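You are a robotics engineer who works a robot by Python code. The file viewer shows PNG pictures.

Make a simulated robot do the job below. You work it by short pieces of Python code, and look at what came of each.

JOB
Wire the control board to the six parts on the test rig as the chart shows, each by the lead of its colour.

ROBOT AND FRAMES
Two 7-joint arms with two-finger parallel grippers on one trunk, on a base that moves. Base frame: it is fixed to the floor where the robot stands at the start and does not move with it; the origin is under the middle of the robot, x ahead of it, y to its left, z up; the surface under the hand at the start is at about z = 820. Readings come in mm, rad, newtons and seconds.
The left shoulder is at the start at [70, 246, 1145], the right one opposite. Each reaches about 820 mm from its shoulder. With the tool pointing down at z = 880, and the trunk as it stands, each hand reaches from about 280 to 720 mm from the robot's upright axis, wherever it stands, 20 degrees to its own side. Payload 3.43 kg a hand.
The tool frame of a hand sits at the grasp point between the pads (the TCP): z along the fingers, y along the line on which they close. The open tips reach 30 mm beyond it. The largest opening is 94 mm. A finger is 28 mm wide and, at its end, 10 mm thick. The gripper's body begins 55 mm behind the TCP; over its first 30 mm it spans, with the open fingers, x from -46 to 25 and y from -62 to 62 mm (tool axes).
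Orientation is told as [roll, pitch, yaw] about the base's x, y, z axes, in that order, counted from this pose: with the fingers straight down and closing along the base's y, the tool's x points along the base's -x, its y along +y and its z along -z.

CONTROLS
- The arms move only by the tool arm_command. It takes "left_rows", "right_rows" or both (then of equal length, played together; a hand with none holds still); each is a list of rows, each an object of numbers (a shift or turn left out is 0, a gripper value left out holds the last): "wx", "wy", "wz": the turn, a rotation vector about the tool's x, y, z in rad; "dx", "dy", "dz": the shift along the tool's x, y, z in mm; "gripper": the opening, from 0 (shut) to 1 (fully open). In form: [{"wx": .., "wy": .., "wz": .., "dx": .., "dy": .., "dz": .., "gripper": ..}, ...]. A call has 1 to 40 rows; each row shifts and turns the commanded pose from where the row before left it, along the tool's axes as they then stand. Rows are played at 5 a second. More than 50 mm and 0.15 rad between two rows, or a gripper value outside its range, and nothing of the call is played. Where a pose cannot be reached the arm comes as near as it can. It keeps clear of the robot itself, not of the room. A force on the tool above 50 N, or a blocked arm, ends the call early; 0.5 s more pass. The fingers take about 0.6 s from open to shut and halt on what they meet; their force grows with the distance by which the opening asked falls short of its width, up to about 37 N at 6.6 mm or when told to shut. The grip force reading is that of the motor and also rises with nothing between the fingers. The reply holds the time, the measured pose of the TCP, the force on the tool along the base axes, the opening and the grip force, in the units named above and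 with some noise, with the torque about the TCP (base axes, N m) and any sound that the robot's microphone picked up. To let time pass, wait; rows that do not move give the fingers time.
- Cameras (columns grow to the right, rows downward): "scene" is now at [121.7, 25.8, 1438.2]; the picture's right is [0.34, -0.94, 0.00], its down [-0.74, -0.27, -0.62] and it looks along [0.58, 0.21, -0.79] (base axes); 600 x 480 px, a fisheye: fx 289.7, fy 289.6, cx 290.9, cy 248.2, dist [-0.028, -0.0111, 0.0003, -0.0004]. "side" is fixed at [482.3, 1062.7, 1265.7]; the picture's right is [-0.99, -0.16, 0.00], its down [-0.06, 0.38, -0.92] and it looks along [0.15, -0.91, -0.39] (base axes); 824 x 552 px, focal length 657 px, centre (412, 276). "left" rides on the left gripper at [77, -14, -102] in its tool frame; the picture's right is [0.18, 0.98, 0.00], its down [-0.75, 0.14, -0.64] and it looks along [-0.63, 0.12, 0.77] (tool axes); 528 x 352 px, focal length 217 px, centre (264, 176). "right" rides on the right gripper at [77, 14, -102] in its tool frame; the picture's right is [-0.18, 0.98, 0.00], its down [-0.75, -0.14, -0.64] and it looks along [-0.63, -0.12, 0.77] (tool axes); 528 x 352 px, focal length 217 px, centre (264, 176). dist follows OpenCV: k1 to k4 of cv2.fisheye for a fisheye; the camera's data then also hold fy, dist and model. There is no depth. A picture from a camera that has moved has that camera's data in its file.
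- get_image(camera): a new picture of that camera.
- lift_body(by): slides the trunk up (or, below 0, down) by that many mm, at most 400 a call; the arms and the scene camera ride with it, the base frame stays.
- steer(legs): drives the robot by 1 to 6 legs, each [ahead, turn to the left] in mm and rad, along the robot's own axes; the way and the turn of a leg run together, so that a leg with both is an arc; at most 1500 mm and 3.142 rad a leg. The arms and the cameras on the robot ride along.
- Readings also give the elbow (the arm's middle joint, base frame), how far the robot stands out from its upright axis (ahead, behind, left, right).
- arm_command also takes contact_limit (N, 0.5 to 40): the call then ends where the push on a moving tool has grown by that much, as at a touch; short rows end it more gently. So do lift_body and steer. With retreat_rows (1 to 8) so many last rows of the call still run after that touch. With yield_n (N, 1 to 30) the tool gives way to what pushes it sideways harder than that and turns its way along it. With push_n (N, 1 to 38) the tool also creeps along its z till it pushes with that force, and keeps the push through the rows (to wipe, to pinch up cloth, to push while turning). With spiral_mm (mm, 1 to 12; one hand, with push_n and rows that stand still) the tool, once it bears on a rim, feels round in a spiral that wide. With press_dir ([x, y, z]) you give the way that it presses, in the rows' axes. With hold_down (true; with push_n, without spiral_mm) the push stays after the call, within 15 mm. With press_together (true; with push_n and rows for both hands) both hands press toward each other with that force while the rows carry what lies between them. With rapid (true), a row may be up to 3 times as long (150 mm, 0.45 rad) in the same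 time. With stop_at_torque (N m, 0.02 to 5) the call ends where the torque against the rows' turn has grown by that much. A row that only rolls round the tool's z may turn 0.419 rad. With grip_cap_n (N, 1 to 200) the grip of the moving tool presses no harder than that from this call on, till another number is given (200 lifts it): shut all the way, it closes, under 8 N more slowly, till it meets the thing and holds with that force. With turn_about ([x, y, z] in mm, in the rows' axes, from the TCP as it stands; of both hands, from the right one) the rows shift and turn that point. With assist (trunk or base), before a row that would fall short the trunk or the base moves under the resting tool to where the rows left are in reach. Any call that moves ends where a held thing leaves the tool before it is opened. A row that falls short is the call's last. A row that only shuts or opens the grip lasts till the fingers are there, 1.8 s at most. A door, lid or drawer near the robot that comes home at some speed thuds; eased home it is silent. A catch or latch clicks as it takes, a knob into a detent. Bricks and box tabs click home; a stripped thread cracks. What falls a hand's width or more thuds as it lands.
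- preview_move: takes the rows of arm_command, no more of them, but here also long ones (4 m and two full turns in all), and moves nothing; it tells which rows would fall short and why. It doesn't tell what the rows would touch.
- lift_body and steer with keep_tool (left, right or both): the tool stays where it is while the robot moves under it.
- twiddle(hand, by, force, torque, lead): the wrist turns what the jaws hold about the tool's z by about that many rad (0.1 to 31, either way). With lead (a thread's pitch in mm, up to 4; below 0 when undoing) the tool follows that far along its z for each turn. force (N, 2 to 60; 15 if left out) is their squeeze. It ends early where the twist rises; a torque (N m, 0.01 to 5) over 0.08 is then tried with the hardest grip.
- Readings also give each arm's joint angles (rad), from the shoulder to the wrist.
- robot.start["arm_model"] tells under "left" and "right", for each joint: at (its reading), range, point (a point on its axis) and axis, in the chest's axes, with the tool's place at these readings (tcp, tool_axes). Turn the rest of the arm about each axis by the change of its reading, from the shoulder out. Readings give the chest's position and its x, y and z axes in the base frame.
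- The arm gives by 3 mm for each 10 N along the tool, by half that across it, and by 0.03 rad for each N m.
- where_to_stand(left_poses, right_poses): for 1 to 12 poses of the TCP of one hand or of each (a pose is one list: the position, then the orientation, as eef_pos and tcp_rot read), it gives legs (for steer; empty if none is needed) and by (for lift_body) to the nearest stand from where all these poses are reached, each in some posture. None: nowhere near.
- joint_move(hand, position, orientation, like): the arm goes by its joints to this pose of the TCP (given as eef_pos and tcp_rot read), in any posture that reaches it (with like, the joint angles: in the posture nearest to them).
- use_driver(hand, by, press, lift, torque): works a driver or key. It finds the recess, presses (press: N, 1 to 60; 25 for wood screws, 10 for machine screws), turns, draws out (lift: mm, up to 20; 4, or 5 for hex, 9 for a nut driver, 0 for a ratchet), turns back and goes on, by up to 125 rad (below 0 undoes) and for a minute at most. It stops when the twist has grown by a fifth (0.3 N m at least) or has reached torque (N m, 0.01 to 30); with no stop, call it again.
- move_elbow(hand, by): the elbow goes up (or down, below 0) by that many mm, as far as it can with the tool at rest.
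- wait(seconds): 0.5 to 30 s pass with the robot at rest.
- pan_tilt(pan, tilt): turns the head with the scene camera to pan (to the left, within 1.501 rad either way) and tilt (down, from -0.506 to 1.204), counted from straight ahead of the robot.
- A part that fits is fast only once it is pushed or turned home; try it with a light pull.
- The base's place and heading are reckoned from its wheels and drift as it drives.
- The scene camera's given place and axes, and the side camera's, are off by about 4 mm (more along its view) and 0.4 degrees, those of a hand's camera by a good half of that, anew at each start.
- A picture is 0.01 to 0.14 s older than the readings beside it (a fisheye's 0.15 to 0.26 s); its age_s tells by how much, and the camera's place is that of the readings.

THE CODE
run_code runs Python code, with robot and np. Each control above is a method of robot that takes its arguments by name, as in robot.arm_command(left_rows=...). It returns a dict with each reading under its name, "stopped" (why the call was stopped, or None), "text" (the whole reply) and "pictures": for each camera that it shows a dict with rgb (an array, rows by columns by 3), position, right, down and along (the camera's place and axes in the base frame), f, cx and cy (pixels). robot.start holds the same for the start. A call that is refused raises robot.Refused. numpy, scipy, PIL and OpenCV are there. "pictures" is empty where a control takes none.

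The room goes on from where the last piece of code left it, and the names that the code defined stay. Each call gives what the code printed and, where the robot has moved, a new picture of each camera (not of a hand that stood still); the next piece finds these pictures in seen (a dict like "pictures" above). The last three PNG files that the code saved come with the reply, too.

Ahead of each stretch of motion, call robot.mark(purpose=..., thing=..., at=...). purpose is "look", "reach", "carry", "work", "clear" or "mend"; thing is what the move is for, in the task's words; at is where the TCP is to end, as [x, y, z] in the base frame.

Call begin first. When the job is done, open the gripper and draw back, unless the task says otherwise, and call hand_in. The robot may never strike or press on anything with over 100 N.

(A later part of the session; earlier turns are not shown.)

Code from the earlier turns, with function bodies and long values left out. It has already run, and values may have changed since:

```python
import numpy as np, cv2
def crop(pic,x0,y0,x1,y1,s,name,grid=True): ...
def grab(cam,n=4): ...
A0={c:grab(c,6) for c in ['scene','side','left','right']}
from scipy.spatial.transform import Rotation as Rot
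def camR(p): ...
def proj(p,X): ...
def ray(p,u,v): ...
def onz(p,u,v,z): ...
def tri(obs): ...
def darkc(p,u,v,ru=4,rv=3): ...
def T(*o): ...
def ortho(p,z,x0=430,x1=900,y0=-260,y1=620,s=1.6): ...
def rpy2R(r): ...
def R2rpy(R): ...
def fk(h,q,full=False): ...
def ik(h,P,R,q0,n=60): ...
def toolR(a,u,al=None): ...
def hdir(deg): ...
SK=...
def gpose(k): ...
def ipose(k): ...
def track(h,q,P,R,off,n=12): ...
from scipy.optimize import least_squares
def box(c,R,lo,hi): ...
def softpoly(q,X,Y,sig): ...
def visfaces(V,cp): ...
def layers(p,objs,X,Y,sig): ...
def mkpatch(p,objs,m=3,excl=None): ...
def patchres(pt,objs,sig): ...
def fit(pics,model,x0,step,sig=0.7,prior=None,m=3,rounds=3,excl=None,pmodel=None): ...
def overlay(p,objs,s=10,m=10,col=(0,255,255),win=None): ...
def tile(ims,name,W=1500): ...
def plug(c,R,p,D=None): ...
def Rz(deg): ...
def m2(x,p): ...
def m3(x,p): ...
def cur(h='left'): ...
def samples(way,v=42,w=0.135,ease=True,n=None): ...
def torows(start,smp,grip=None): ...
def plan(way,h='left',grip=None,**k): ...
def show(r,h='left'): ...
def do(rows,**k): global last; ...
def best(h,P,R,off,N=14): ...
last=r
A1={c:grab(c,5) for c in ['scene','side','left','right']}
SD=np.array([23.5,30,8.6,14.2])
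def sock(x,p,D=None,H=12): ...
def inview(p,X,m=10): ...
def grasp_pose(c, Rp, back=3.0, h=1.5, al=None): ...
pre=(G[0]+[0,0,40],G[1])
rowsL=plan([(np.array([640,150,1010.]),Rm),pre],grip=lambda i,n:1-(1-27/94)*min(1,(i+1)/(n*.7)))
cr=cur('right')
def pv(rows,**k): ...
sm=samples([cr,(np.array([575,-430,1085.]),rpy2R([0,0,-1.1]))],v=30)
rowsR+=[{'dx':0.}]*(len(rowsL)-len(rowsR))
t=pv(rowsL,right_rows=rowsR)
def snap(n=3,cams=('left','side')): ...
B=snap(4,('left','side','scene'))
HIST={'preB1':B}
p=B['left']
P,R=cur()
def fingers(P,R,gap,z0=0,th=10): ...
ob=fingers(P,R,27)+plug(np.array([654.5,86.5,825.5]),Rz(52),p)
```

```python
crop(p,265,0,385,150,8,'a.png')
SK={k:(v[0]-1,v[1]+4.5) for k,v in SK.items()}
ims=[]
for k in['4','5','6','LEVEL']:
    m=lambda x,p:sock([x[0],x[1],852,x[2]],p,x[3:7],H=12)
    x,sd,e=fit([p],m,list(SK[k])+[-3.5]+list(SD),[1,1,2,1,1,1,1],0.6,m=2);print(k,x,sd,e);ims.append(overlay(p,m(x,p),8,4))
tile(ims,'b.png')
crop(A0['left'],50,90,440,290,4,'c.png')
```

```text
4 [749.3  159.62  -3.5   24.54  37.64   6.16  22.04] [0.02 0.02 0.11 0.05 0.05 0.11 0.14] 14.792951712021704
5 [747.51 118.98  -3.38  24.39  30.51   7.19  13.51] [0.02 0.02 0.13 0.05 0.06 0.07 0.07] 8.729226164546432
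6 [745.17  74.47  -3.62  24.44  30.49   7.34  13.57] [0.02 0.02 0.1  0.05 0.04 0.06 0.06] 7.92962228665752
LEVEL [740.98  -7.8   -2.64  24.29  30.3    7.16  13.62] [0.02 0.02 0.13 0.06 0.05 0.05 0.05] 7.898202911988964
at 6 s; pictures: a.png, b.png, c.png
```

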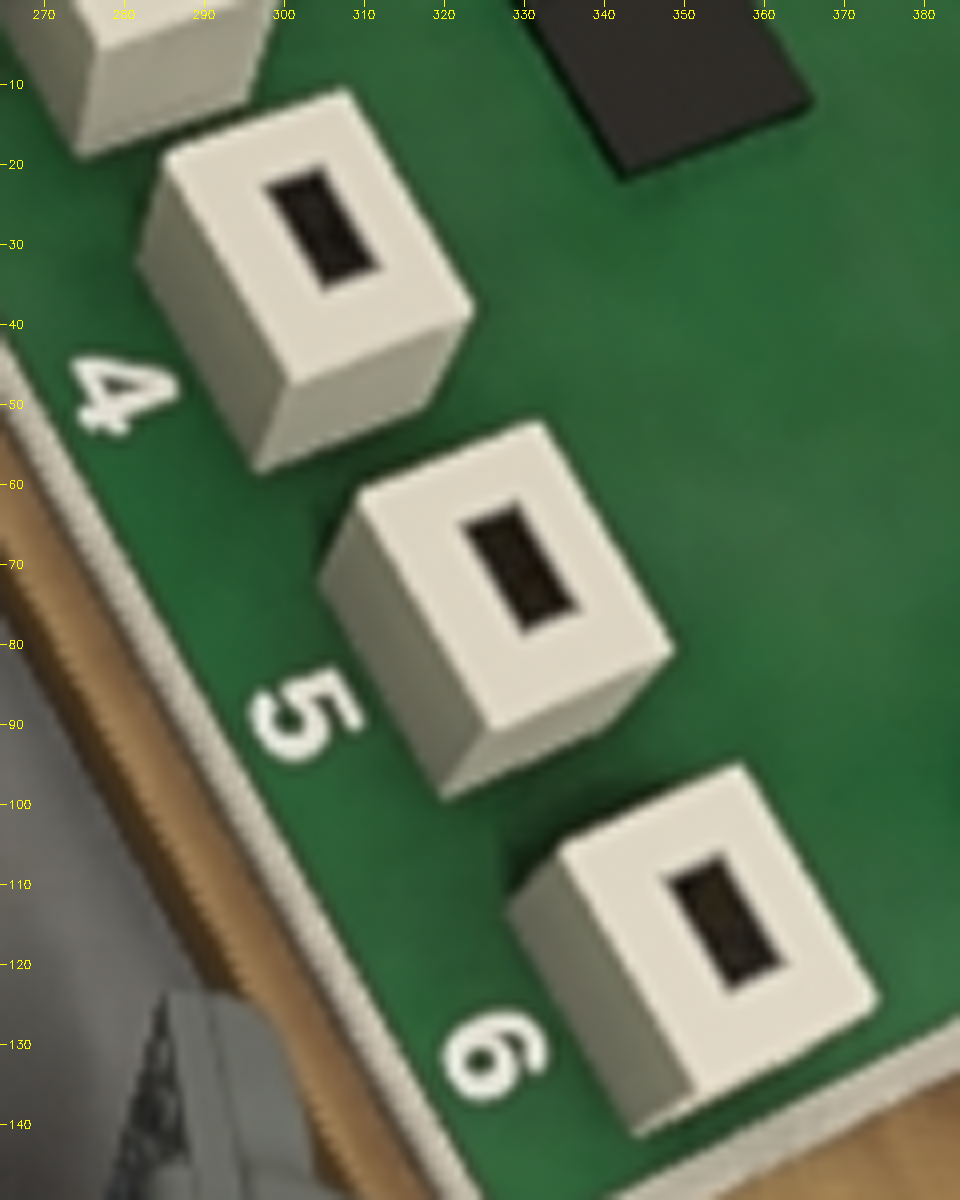

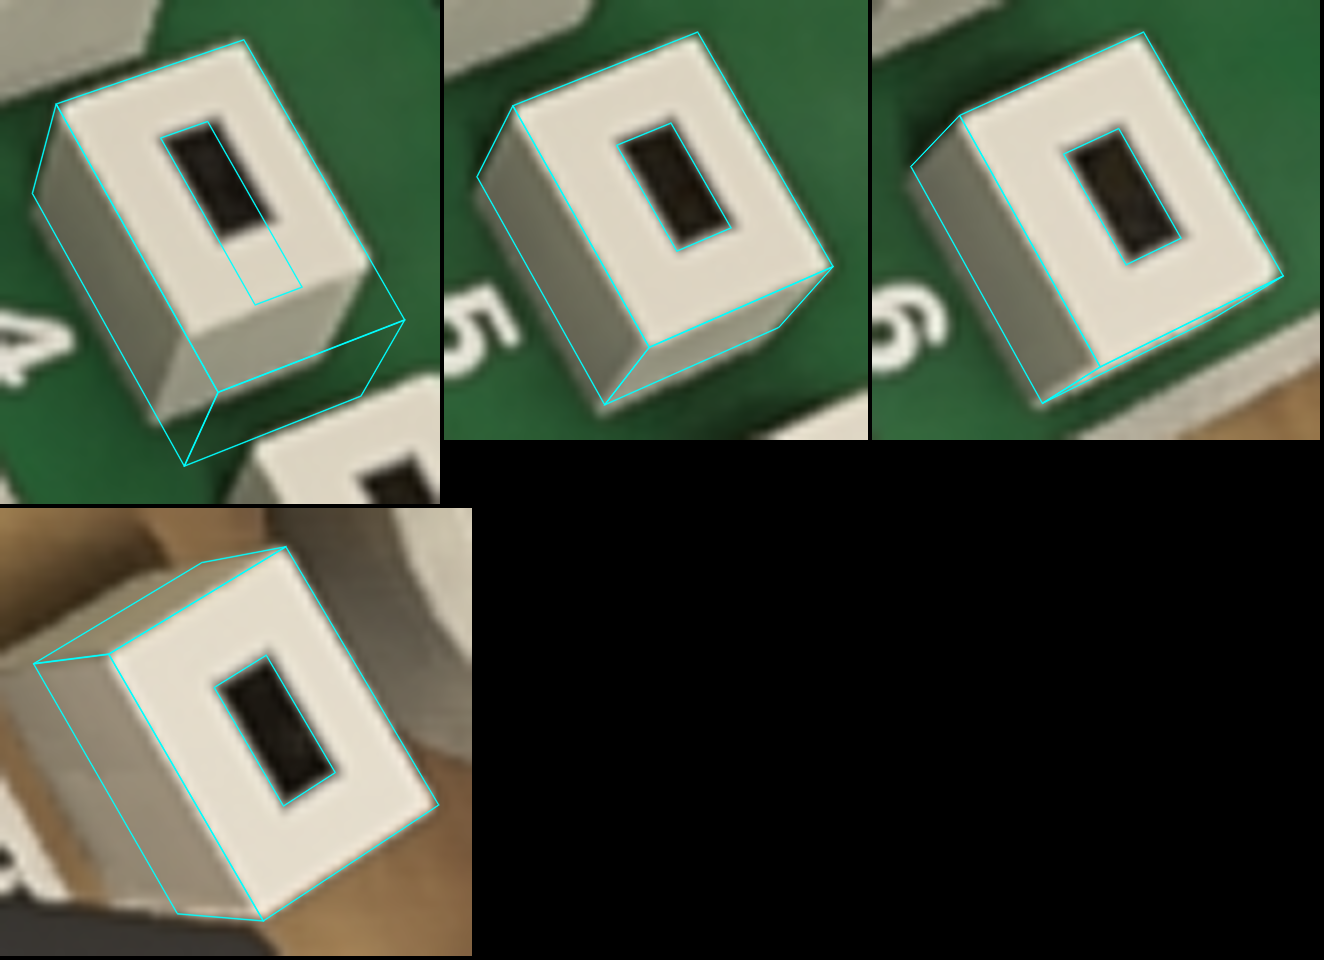

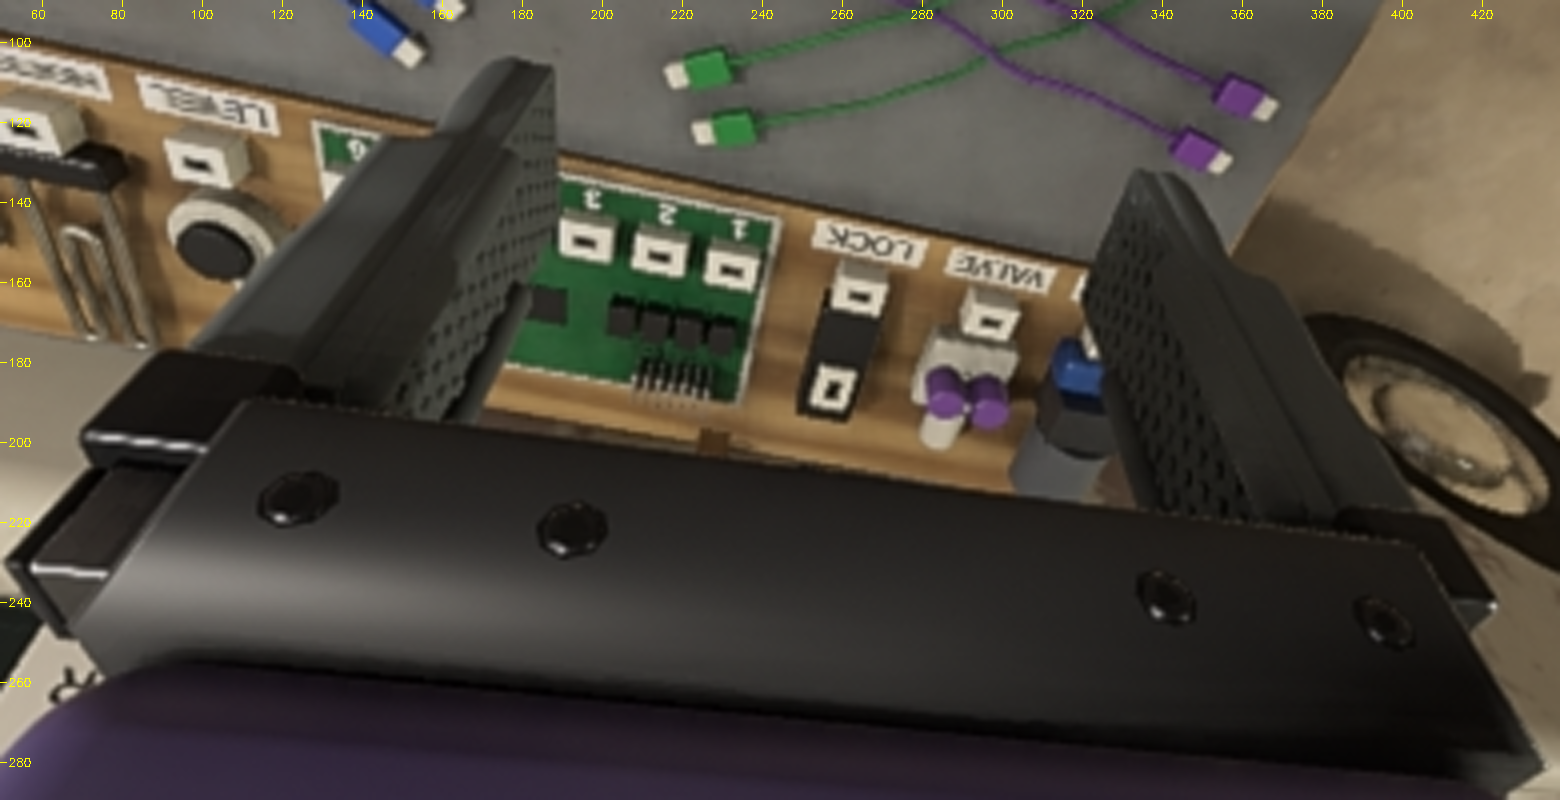

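```python
SD=np.array([24,30,7.1,13.4]);YAW=-3.4
def findsock(p,k,xy=None,z=852,rad=8,ret=False,excl=None):
    xy=np.array(SK[k] if xy is None else xy,float)
    g=p['rgb'].astype(np.float32).mean(2);best_=(-1e9,None)
    ring=np.array([[a,b,0] for a,b in[(-8,-11),(-8,0),(-8,11),(0,-11),(0,11),(8,-11),(8,0),(8,11)]])@Rz(YAW).T
    inn=np.array([[0,-3,0],[0,0,0],[0,3,0]])@Rz(YAW).T
    d=np.arange(-rad,rad+.1,1.);C=np.array([[xy[0]+a,xy[1]+b,z] for a in d for b in d])
    def smp(off):
        uv=(proj(p,(C[:,None]+off[None]).reshape(-1,3))-.5).astype(np.float32)
        return cv2.remap(g,uv[:,0][None],uv[:,1][None],cv2.INTER_LINEAR).reshape(len(C),-1)
    rg=smp(ring);sc=.5*(rg.mean(1)+rg.min(1))-smp(inn).mean(1);c=C[sc.argmax()]
    H=14 if k in'123456' else 24
    m=lambda x,p:sock([x[0],x[1],z,YAW],p,H=H)
    x,sd,e=fit([p],m,c[:2],[1,1],0.6,m=1,rounds=2,excl=excl)
    return (x,e,overlay(p,m(x,p),6,4)) if ret else x
DB=[]  # name, cam, frame(0 pre-drive), pic, {socket:uv}
def addobs(nm,c,fr,p,ks,ims=None,rad=8):
    d={}
    for k in ks:
        x,e,im=findsock(p,k,ret=True,rad=rad);d[k]=proj(p,[*x,852])[0]
        if ims is not None: ims.append(im)
    DB.append((nm,c,fr,p,d))
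ims=[]
addobs('A0l','left',0,A0['left'],['VALVE','LOCK','1','2','3','LEVEL','HEATER'],ims)
addobs('A0r','right',0,A0['right'],['LOCK','1','2','3','4','HEATER','DISPLAY'],ims)
addobs('A1l','left',1,A1['left'],['PUMP','VALVE','LOCK','1','2','3','4','5','6','LEVEL'],ims)
addobs('A1r','right',1,A1['right'],['2','3','4','5','6','LEVEL','HEATER','DISPLAY'],ims)
addobs('preB1','left',1,B['left'],['4','5','6','LEVEL','HEATER'],ims)
addobs('side','side',0,A0['side'],list(SK),ims,rad=16)
tile(ims,'a.png')
```

```text
at 6 s; pictures: a.png
```

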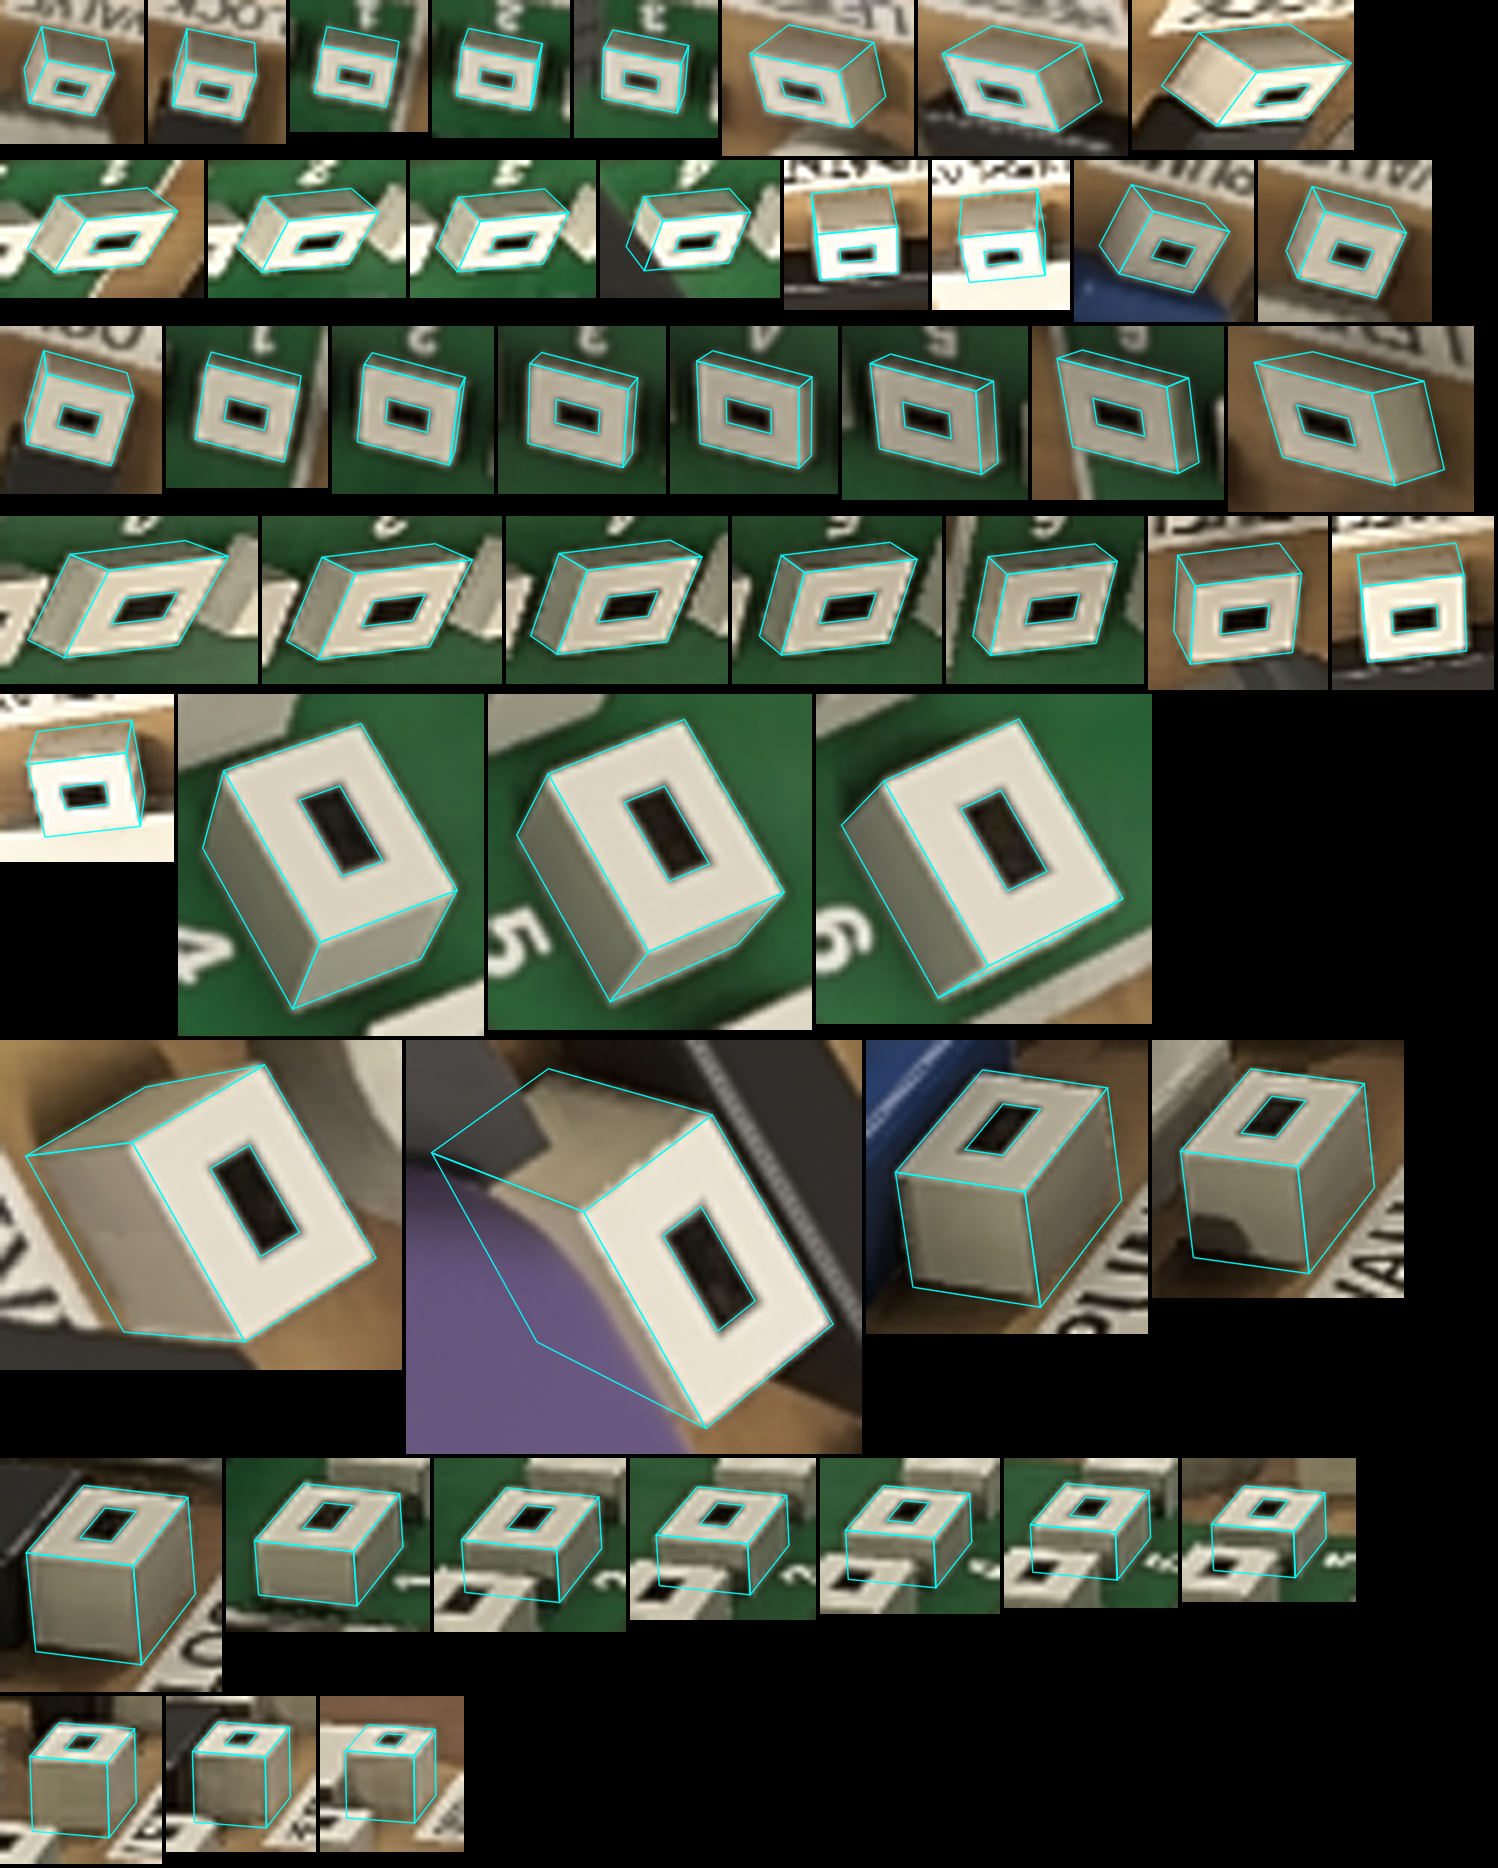

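```python
def Cnom(h):
    s=1 if h=='left' else -1;az=np.radians(10.6)*s;t=np.radians(40)
    rt=np.array([np.sin(az),np.cos(az),0]);al=np.array([-np.sin(t)*np.cos(az),np.sin(t)*np.sin(az),np.cos(t)])
    return np.array([77,-14.4*s,-102.]),np.array([rt,np.cross(al,rt),al])
def toolfromcam(p,h='left'):
    c,C=Cnom(h);R=camR(p).T@C;return p['position']-R@c,R
def rv(w): return Rot.from_rotvec(w).as_matrix()
def camfromtool(p,P,R,off,h='left'):
    c,C=Cnom(h);q=dict(p);q['position']=P+R@(c+off[:3]);M=C@rv(off[3:]).T@R.T;q['right'],q['down'],q['along']=M;return q
def avgpose(l):
    return np.mean([a for a,b in l],0),Rot.from_matrix(np.array([b for a,b in l])).mean().as_matrix()
st=robot.start
TP={'A0l':avgpose([toolfromcam(A0['left']),(np.array(st['left_eef_pos']),rpy2R(st['left_tcp_rot']))]),
'A0r':avgpose([toolfromcam(A0['right'],'right'),(np.array(st['right_eef_pos']),rpy2R(st['right_tcp_rot']))]),
'A1l':avgpose([toolfromcam(A1['left']),(np.array([690.9,322,1191.8]),rpy2R([.004,-.005,.004]))]),
'A1r':avgpose([toolfromcam(A1['right'],'right'),(np.array([648.1,-118.6,1118.4]),rpy2R([0,-.002,.004]))]),
'preB1':avgpose([toolfromcam(B['left']),(B['P'],B['R'])])}
for k,(a,b) in TP.items():print(k,a,np.round(R2rpy(b)*1000))
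def blob(p,u,v,r=11):
    g=p['rgb'].astype(float).mean(2);x0,y0=int(u-r-3),int(v-r-3);w=g[y0:y0+2*r+7,x0:x0+2*r+7];yy,xx=np.mgrid[y0:y0+2*r+7,x0:x0+2*r+7]
    return u,v
SCR=np.array([(124,214),(192.5,222),(341,239),(395.5,245)])+.5
TIPS=[(93.9,(187.7,105.7),(334,131.7)),(27,(240.7,115.5),(285.7,123.7))]
KS=list(SK)
def BA(verbose=True):
    hv=[d[0] for d in DB if d[1]!='side'];n=len(hv)
    def unpack(x):
        return dict(L=x[0:6],Rr=x[6:12],S=x[12:18],fr=x[18:21],rig=x[21:25],s=x[25:37],scr=x[37:40],tip=x[40:43],hp=x[43:].reshape(n,6))
    def socks(u):
        r=u['rig'];d=np.array([-np.sin(r[3]),np.cos(r[3]),0]);return {k:np.array([r[0],0,r[2]])+d*s for k,s in zip(KS,u['s'])}
    def f(x,dbg=False):
        u=unpack(x);X=socks(u);res=[];Rf=rv([0,0,u['fr'][2]]);tf=np.array([u['fr'][0],u['fr'][1],0])
        for nm,c,fr,p,d in DB:
            if c=='side':
                q=dict(p);q['position']=p['position']+u['S'][:3];q['right'],q['down'],q['along']=camR(p)@rv(u['S'][3:]).T
            else:
                e=u['hp'][hv.index(nm)];P,R=TP[nm];q=camfromtool(p,P+e[:3],rv(e[3:])@R,u['L'] if c=='left' else u['Rr'],c)
            pts=np.array([X[k] for k in d])
            if fr==0: pts=(pts-tf)@Rf
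            r=proj(q,pts)-np.array(list(d.values()));res.append(r.ravel()/0.15)
            if dbg:print(nm,np.round(np.abs(r).max(0),2))
        q=camfromtool(A0['left'],np.zeros(3),np.eye(3),u['L']);y1,y2,z=u['scr']
        r=proj(q,[[25,-y1,z],[25,-y2,z],[25,y2,z],[25,y1,z]])-SCR;res.append(r.ravel()/0.7)
        if dbg:print('screws',r.ravel())
        for g,a,b in TIPS:
            t=u['tip'];r=proj(q,[[14+t[0],-g/2-t[1],30+t[2]],[14+t[0],g/2+t[1],30+t[2]]])-np.array([a,b])-.5;res.append(r.ravel()/0.5)
            if dbg:print('tips',r.ravel())
        sg=np.r_[[1.6]*3,[.003]*3]
        res+=[u['L']/sg,u['Rr']/sg,u['S']/np.r_[[4]*3,[.006]*3],u['fr']/[5,5,.01],u['tip']/[.5,1,.5],[u['rig'][1]],(u['hp']/np.r_[[.6]*3,[.002]*3]).ravel()]
        i=[KS.index(k) for k in'123456'];res.append(np.diff(u['s'][i],2)/.05)
        return np.concatenate(res)
    x0=np.zeros(43+6*n);x0[21:25]=[742,0,852,np.radians(YAW)];x0[25:37]=[SK[k][1] for k in KS];x0[37:40]=[45,25,-62]
    sc=np.ones(len(x0))
    for i in[3,4,5,9,10,11,15,16,17,20,24]+[43+6*j+k for j in range(n) for k in(3,4,5)]:sc[i]=.002
    o=least_squares(f,x0,x_scale=sc,loss='soft_l1',f_scale=2.);u=unpack(o.x);sd=unpack(np.sqrt(np.diag(np.linalg.inv(o.jac.T@o.jac))))
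    if verbose:
        f(o.x,True)
        for k in['L','Rr','S']:print(k,u[k][:3],u[k][3:]*1000,'sd',sd[k][:3],sd[k][3:]*1000)
        print('fr',u['fr']*[1,1,1000],'rig',u['rig']*[1,1,1,57.3],sd['rig']*[1,1,1,57.3],'tip',u['tip'],'scr',u['scr']);print('s',u['s'],np.diff(u['s']));print(u['hp']*[1,1,1,1000,1000,1000])
    u['X']=socks(u);u['hv']=hv;return u
U=BA()
for k in KS:print(k,U['X'][k])
```

```text
A0l [ 518.27  318.59 1188.59] [ 1.  1. -0.]
A0r [ 473.43 -122.3  1115.77] [ 1.  0. -2.]
A1l [ 690.71  321.68 1190.96] [ 2. -4.  4.]
A1r [ 648.23 -118.99 1118.17] [-0. -3.  4.]
preB1 [645.24  70.99 889.34] [   -6.   869. -2236.]
A0l [0.06 0.04]
A0r [0.06 0.05]
A1l [0.09 0.03]
A1r [0.05 0.03]
preB1 [0.07 0.06]
side [0.15 0.16]
screws [ 0.06 -0.04  0.09 -0.14  0.09 -0.04  0.05  0.24]
tips [-0.35  0.36 -0.18  0.1 ]
tips [ 0.17 -0.03 -0.09 -0.37]
L [-1.6   3.19  1.01] [ 2.3   1.59 -0.23] sd [0.62 0.21 0.91] [1.18 1.75 1.79]
Rr [ 3.23  1.51 -1.81] [-1.64  1.25 -2.77] sd [1.33 1.1  1.32] [1.9  2.57 2.06]
S [-0.31  1.69  2.71] [ 4.89 -1.75 -2.29] sd [2.74 2.3  2.71] [1.36 4.98 2.14]
fr [ 0.55 -0.33  5.04] rig [741.55  -0.   853.61  -3.01] [0.75 1.   1.16 0.11] tip [0.22 1.24 0.07] scr [ 39.2   21.53 -63.74]
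s [ 547.25  460.36  373.41  292.23  248.27  204.32  160.39  116.48   72.59   -8.36  -95.15 -182.  ] [-86.89 -86.95 -81.18 -43.96 -43.95 -43.93 -43.91 -43.89 -80.95 -86.79 -86.85]
[[ 0.13  0.04 -0.04  0.33 -0.39 -0.18]
 [-0.12 -0.08  0.19 -0.11 -0.21  1.21]
 [-0.05  0.06 -0.37 -0.73  0.51  0.26]
 [-0.21  0.28  0.04  0.63  0.59 -0.15]
 [ 0.26 -0.34  0.11  0.92 -0.28 -0.09]]
PUMP [770.33 546.5  853.61]
VALVE [765.76 459.72 853.61]
LOCK [761.18 372.89 853.61]
1 [756.92 291.83 853.61]
2 [754.6  247.92 853.61]
3 [752.29 204.03 853.61]
4 [749.98 160.16 853.61]
5 [747.67 116.32 853.61]
6 [745.37  72.49 853.61]
LEVEL [741.11  -8.35 853.61]
HEATER [736.55 -95.02 853.61]
DISPLAY [ 731.98 -181.75  853.61]
at 6 s; pictures: none, as the robot has not moved
```

```python
def setU(u):
    global U,SK,ZS,YAW
    U=u;SK={k:tuple(u['X'][k][:2]) for k in KS};ZS=u['rig'][2];YAW=np.degrees(u['rig'][3])
setU(U)
def sidecal(p):
    q=dict(p);Rf=rv([0,0,U['fr'][2]]);tf=np.array([U['fr'][0],U['fr'][1],0]);p0=A0['side']
    q['position']=Rf@(p0['position']+U['S'][:3])+tf;q['right'],q['down'],q['along']=camR(p0)@rv(U['S'][3:]).T@Rf.T;return q
def bapose(nm):
    e=U['hp'][U['hv'].index(nm)];P,R=TP[nm];return P+e[:3],rv(e[3:])@R
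def fingersolids(P,R,gap):
    g=gap/2+0.3;o=[]
    for s in(-1,1):
        ys=sorted([s*g,s*(g+11)]);o.append(box(P,R,[-14,ys[0],0],[14.3,ys[1],30.3]))
        ys=sorted([s*g,s*(g+19)]);o.append(box(P,R,[-16,ys[0],-60],[16.5,ys[1],5]))
    return o+[box(P,R,[-46,-62,-85],[25,62,-55])]
def maskof(p,objs,d=1):
    mk=np.zeros(p['rgb'].shape[:2],np.uint8)
    for V in objs: cv2.fillConvexPoly(mk,cv2.convexHull(np.round(proj(p,V)-.5).astype(np.int32)),1)
    return cv2.dilate(mk,np.ones((2*d+1,2*d+1),np.uint8)) if d else mk
P,R=bapose('preB1');p=camfromtool(B['left'],P,R,U['L']);ps=sidecal(B['side'])
ex=maskof(p,fingersolids(P,R,27))
x,sd,e=fit([p],m3,[654,90,52],[1,1,3],0.6,excl=[ex]);print('left only',x,sd,e)
m4=lambda x,p:plug(np.array([x[0],x[1],x[3]]),Rz(x[2]),p)
x2,sd,e=fit([p,ps],m4,list(x)+[825.5],[1,1,3,1],0.6,excl=[ex,None]);print('both',x2,sd,e)
md=lambda x,p:plug(np.array([x[0],x[1],825.5]),Rz(x[2]),p,np.array([x[3],17,11,x[4],x[5],5.5]))
x3,sd,e=fit([p],md,list(x)+[24,11,12],[1,1,3,1,1,1],0.6,excl=[ex]);print('dims',x3,sd,e)
tile([overlay(p,m4(x2,p)+fingersolids(P,R,27)[:4],7,win=(175,100,345,225)),overlay(ps,m4(x2,ps)+fingersolids(P,R,27)[:4],7,win=(380,200,480,310))],'a.png',2000)
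pa=sidecal(A0['side']);PL={}
for k,v in {'P1':(640,544,74),'P2':(605,554,78),'G1':(677,275,-68),'G2':(644,258,-66),'B2':(623.5,109,47),'O1':(652,-121,-65),'O2':(620,-138.5,-71),'Y1':(534,-146.6,-89),'Y2':(495,-144,-88),'R1':(521,155,102),'R2':(500,159,90)}.items():
    q=rv([0,0,U['fr'][2]])@[v[0],v[1],0]+[U['fr'][0],U['fr'][1],0];PL[k]=(q[0],q[1],v[2]+.3)
print(PL)
```

```text
left only [654.92  90.28  54.94] [0.05 0.05 0.19] 8.128174962369089
both [654.93  90.33  54.94 825.29] [0.06 0.05 0.19 0.1 ] 8.079681318241109
dims [654.89  90.65  54.55  23.06  11.25  12.35] [0.07 0.08 0.21 0.17 0.1  0.14] 7.879406029138885
{'P1': (np.float64(637.801831401607), np.float64(546.8885890385345), 74.3), 'P2': (np.float64(602.7518819091624), np.float64(556.7120833545648), 78.3), 'G1': (np.float64(676.1569579215299), np.float64(278.0784622396346), -67.7), 'G2': (np.float64(643.2430466065215), np.float64(260.9123781798448), -65.7), 'B2': (np.float64(623.4941762593737), np.float64(111.81096262649885), 47.3), 'O1': (np.float64(653.152874438514), np.float64(-118.04249421572196), -64.7), 'O2': (np.float64(621.2414701214888), np.float64(-135.7035325350095), -70.7), 'Y1': (np.float64(535.2833812054503), np.float64(-144.23681735988316), -88.7), 'Y2': (np.float64(496.2707740020664), np.float64(-141.83338664640604), -87.7), 'R1': (np.float64(520.7636657719836), np.float64(157.29384088854627), 102.3), 'R2': (np.float64(499.74377485970683), np.float64(161.18796287379334), 90.3)}
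at 6 s; pictures: a.png
```

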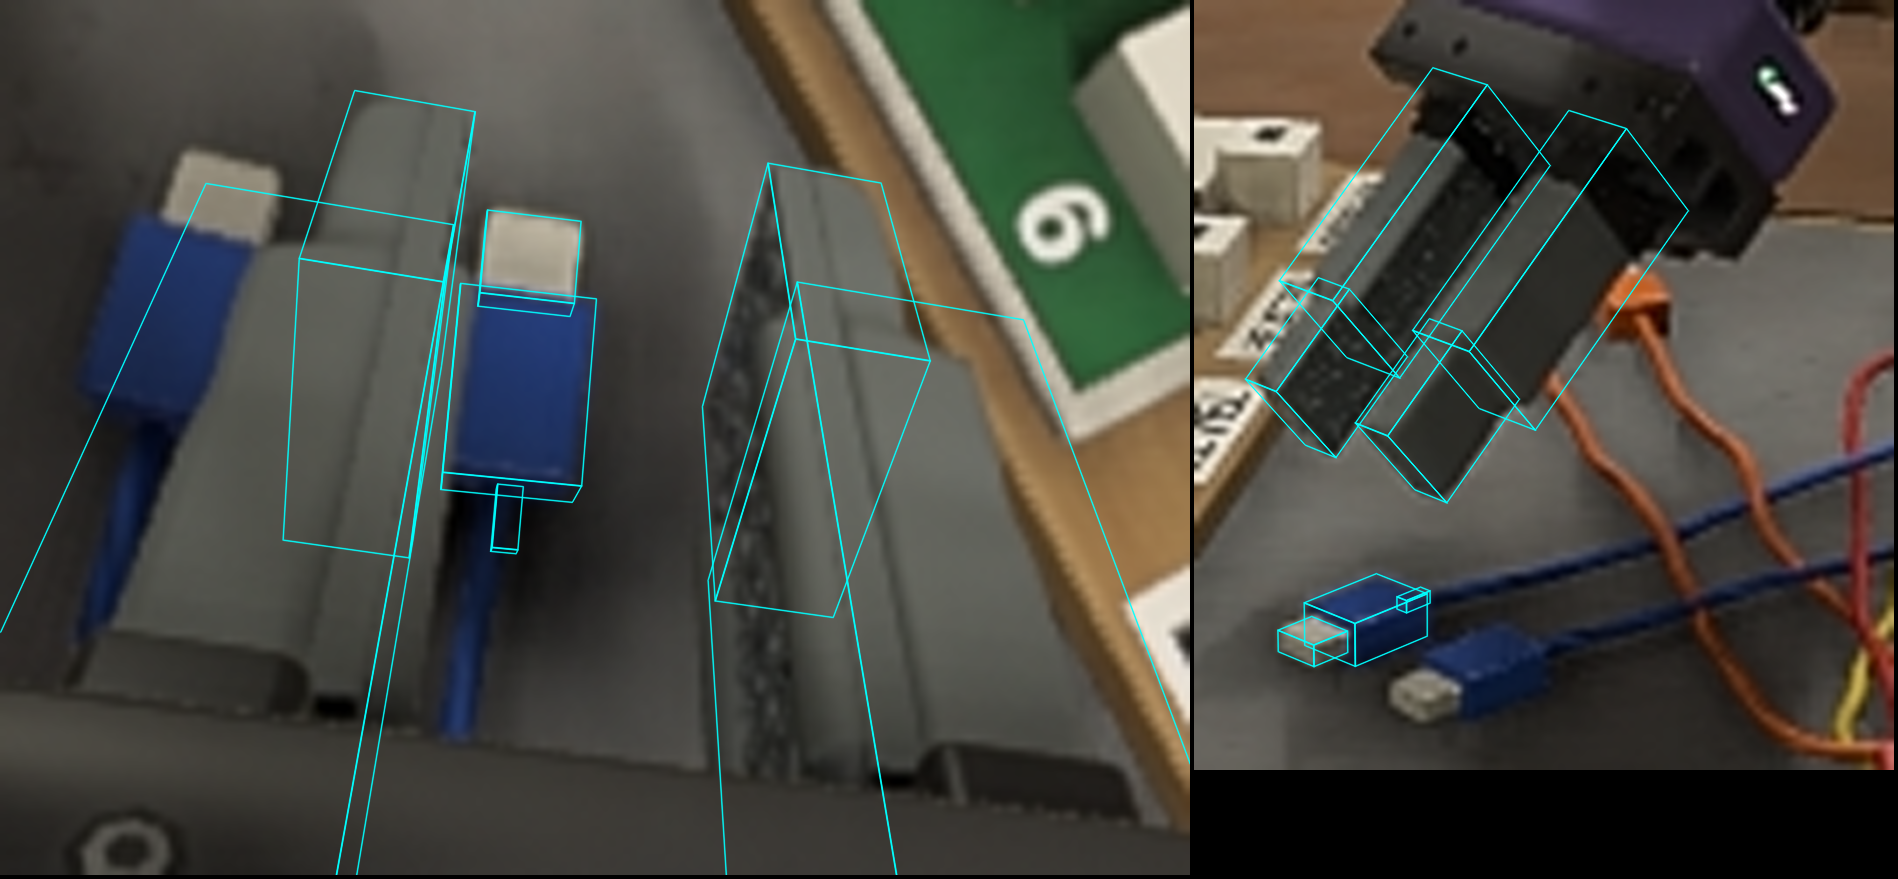

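```python
def go(start,way,grip=None,v=42,w=0.135,ease=True,n=None,**k):
    rows=torows(start,samples([start]+list(way),v=v,w=w,ease=ease,n=n),grip);return do(rows,**k)
def mark(purpose,thing,at): robot.mark(purpose=purpose,thing=thing,at=[round(float(a),1) for a in at])
G=grasp_pose([654.9,90.3,825.5],Rz(53),back=3.5,h=1.3)
mark('reach','blue lead, far plug',G[0])
r=go((P,R),[(G[0]+[0,0,15],G[1]),G],v=12,contact_limit=5)
print(G[0],R2rpy(G[1]))
B=snap();HIST['gB1']=B;print(toolfromcam(B['left'])[0])
P,R=avgpose([toolfromcam(B['left']),(B['P'],B['R'])]);p=camfromtool(B['left'],P,R,U['L']);ps=sidecal(B['side'])
x=[654.9,90.3,53]
tile([overlay(p,m3(x,p),7,win=(200,100,320,200)),overlay(ps,m3(x,ps)+fingersolids(P,R,27)[:3:2],9,win=(380,240,450,310))],'a.png',2000)
```

```text
t 8.3 stop None pos [643.7, 76.9, 851.4] rot [-0.003, 0.87, -2.225] F [0.5, -0.3, 0.8] T [0.01, -0.02, -0.01] gap 27.0 0.1 q [1.948, -0.178, 0.73, 1.712, -1.152, -1.717, 0.099]
  | ["left joints allow a turn about the tool's z of: [3.316, -1.571]"]
[644.38  76.34 851.31] [ 0.    0.87 -2.22]
[643.94  75.52 851.16]
at 8 s; pictures: scene, left, side, a.png
```

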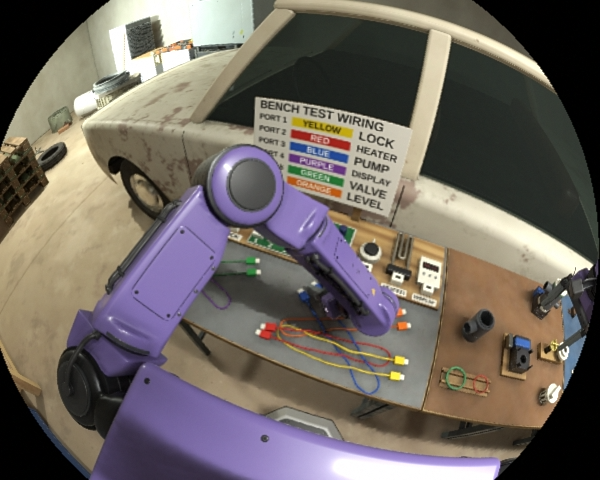

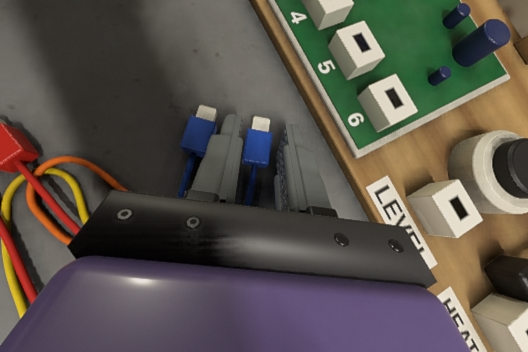

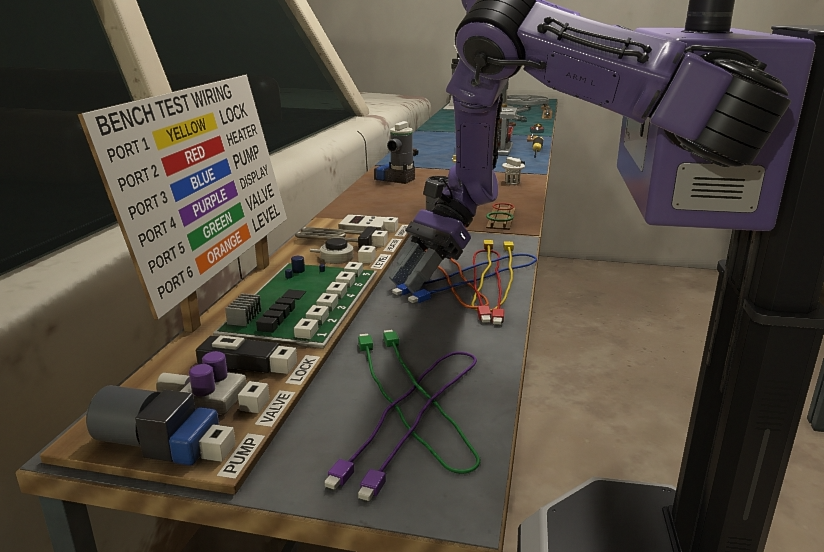

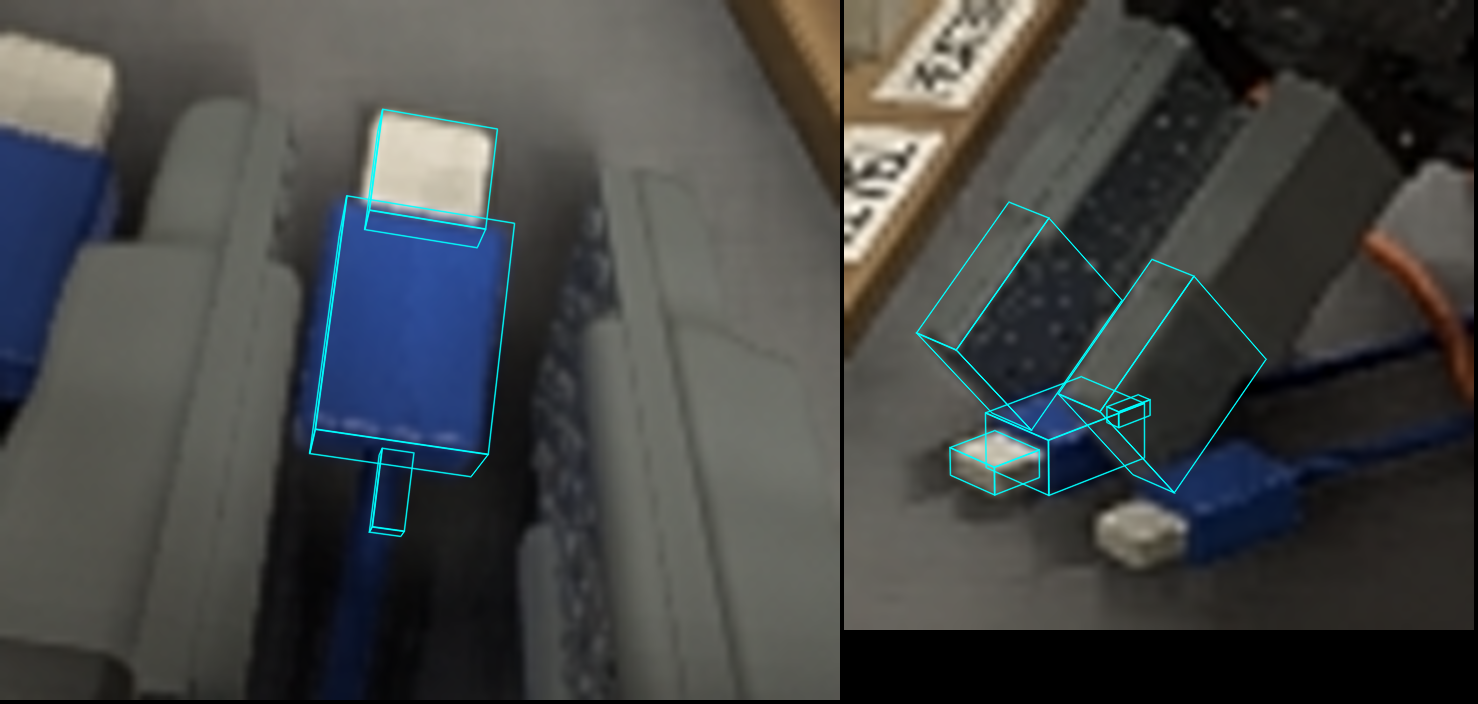

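```python
def findsock(p,k,xy=None,z=None,rad=8,ret=False,excl=None):
    z=ZS if z is None else z
    xy=np.array(SK[k] if xy is None else xy,float)
    g=p['rgb'].astype(np.float32).mean(2)
    ring=np.array([[a,b,0] for a,b in[(-8,-11),(-8,0),(-8,11),(0,-11),(0,11),(8,-11),(8,0),(8,11)]])@Rz(YAW).T
    inn=np.array([[0,-3,0],[0,0,0],[0,3,0]])@Rz(YAW).T
    d=np.arange(-rad,rad+.1,1.);C=np.array([[xy[0]+a,xy[1]+b,z] for a in d for b in d])
    def smp(off):
        uv=(proj(p,(C[:,None]+off[None]).reshape(-1,3))-.5).astype(np.float32)
        return cv2.remap(g,uv[:,0][None],uv[:,1][None],cv2.INTER_LINEAR).reshape(len(C),-1)
    rg=smp(ring);sc=.5*(rg.mean(1)+rg.min(1))-smp(inn).mean(1);c=C[sc.argmax()]
    H=14 if k in'123456' else 24
    m=lambda x,p:sock([x[0],x[1],z,YAW],p,H=H)
    x,sd,e=fit([p],m,c[:2],[1,1],0.6,m=1,rounds=2,excl=excl)
    return (x,e,overlay(p,m(x,p),6,4)) if ret else x
def addobs(nm,B,ks,ims=None,rad=4,excl=None):
    TP[nm]=avgpose([toolfromcam(B['left']),(B['P'],B['R'])]);p=camfromtool(B['left'],*TP[nm],U['L']);d={}
    ex=maskof(p,fingersolids(*TP[nm],B['gap']))
    if excl is not None: ex=ex|excl
    for k in ks:
        x,e,im=findsock(p,k,ret=True,rad=rad,excl=[ex]);d[k]=proj(p,[*x,ZS])[0];print(' obs',k,x-SK[k],round(e,1))
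        if ims is not None: ims.append(im)
    DB[:]=[a for a in DB if a[0]!=nm]+[(nm,'left',1,B['left'],d)]
ims=[];addobs('gB1',B,['5','6','LEVEL'],ims);setU(BA())
P,R=bapose('gB1');p=camfromtool(B['left'],P,R,U['L'])
x,sd,e=fit([p],m3,[654.9,90.3,53],[1,1,3],0.6);print(P,R2rpy(R),x,sd,e)
cT=R.T@(np.array([x[0],x[1],825.5])-P);print('in tool',cT)
md=lambda x,p:plug(np.array([x[0],x[1],825.5]),Rz(x[2]),p,np.array([x[3],x[6],11,x[4],x[5],5.5]))
x3,sd,e=fit([p],md,list(x)+[24,11,12,17],[1,1,3,1,1,1,1],0.6);print('dims',x3,sd,e);ims.append(overlay(p,md(x3,p),10,6))
mark('reach','blue lead, far plug',P)
r=do([{'gripper':0.}])
B=snap();HIST['cB1']=B
ims.append(overlay(camfromtool(B['left'],P,R,U['L']),md(x3,p),10,6));tile(ims,'a.png')
```

```text
obs 5 [-0.24 -0.38] 8.8
 obs 6 [-0.15 -0.45] 8.7
 obs LEVEL [-0.23 -0.52] 10.5
A0l [0.05 0.04]
A0r [0.06 0.05]
A1l [0.09 0.03]
A1r [0.04 0.03]
preB1 [0.07 0.06]
side [0.15 0.15]
gB1 [0.07 0.02]
screws [ 0.05 -0.04  0.08 -0.15  0.08 -0.03  0.04  0.24]
tips [-0.34  0.38 -0.15  0.11]
tips [ 0.2  -0.02 -0.08 -0.36]
L [-1.59  3.2   1.08] [ 2.42  1.61 -0.11] sd [0.61 0.21 0.9 ] [1.15 1.6  1.77]
Rr [ 3.34  1.4  -1.83] [-1.6   1.28 -2.71] sd [1.31 1.03 1.32] [1.88 2.58 2.03]
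S [-0.25  1.51  2.58] [ 4.81 -1.73 -2.37] sd [2.73 2.14 2.67] [1.34 4.97 2.13]
fr [ 0.5  -0.32  4.99] rig [741.45  -0.   853.58  -3.02] [0.62 1.   1.05 0.11] tip [0.24 1.23 0.1 ] scr [ 39.21  21.53 -63.67]
s [ 547.09  460.21  373.27  292.1   248.14  204.18  160.25  116.34   72.43   -8.52  -95.31 -182.18] [-86.88 -86.94 -81.17 -43.97 -43.95 -43.93 -43.91 -43.9  -80.96 -86.79 -86.86]
[[ 0.12  0.03 -0.02  0.28 -0.39 -0.2 ]
 [-0.11 -0.07  0.19 -0.11 -0.23  1.22]
 [-0.08  0.02 -0.34 -0.83  0.61  0.23]
 [-0.22  0.26  0.04  0.63  0.62 -0.17]
 [ 0.12 -0.53  0.15  0.78 -0.26 -0.2 ]
 [ 0.18  0.23 -0.07  0.08  0.08  0.13]]
[644.    76.44 851.21] [-0.    0.87 -2.22] [654.05  90.72  51.99] [0.03 0.03 0.12] 8.198959837121864
in tool [-8.4  -0.63 29.92]
dims [654.18  90.94  51.89  23.19  11.21  11.98  17.16] [0.04 0.04 0.14 0.08 0.05 0.08 0.1 ] 7.8452784975991925
t 9.0 stop None pos [643.8, 76.7, 851.3] rot [-0.003, 0.87, -2.225] F [-0.3, 0.0, 1.0] T [0.02, -0.02, -0.02] gap 16.9 36.8 q [1.946, -0.178, 0.73, 1.71, -1.152, -1.717, 0.098]
  | ["left joints allow a turn about the tool's z of: [3.316, -1.571]"]
at 9 s; pictures: scene, left, side, a.png
```

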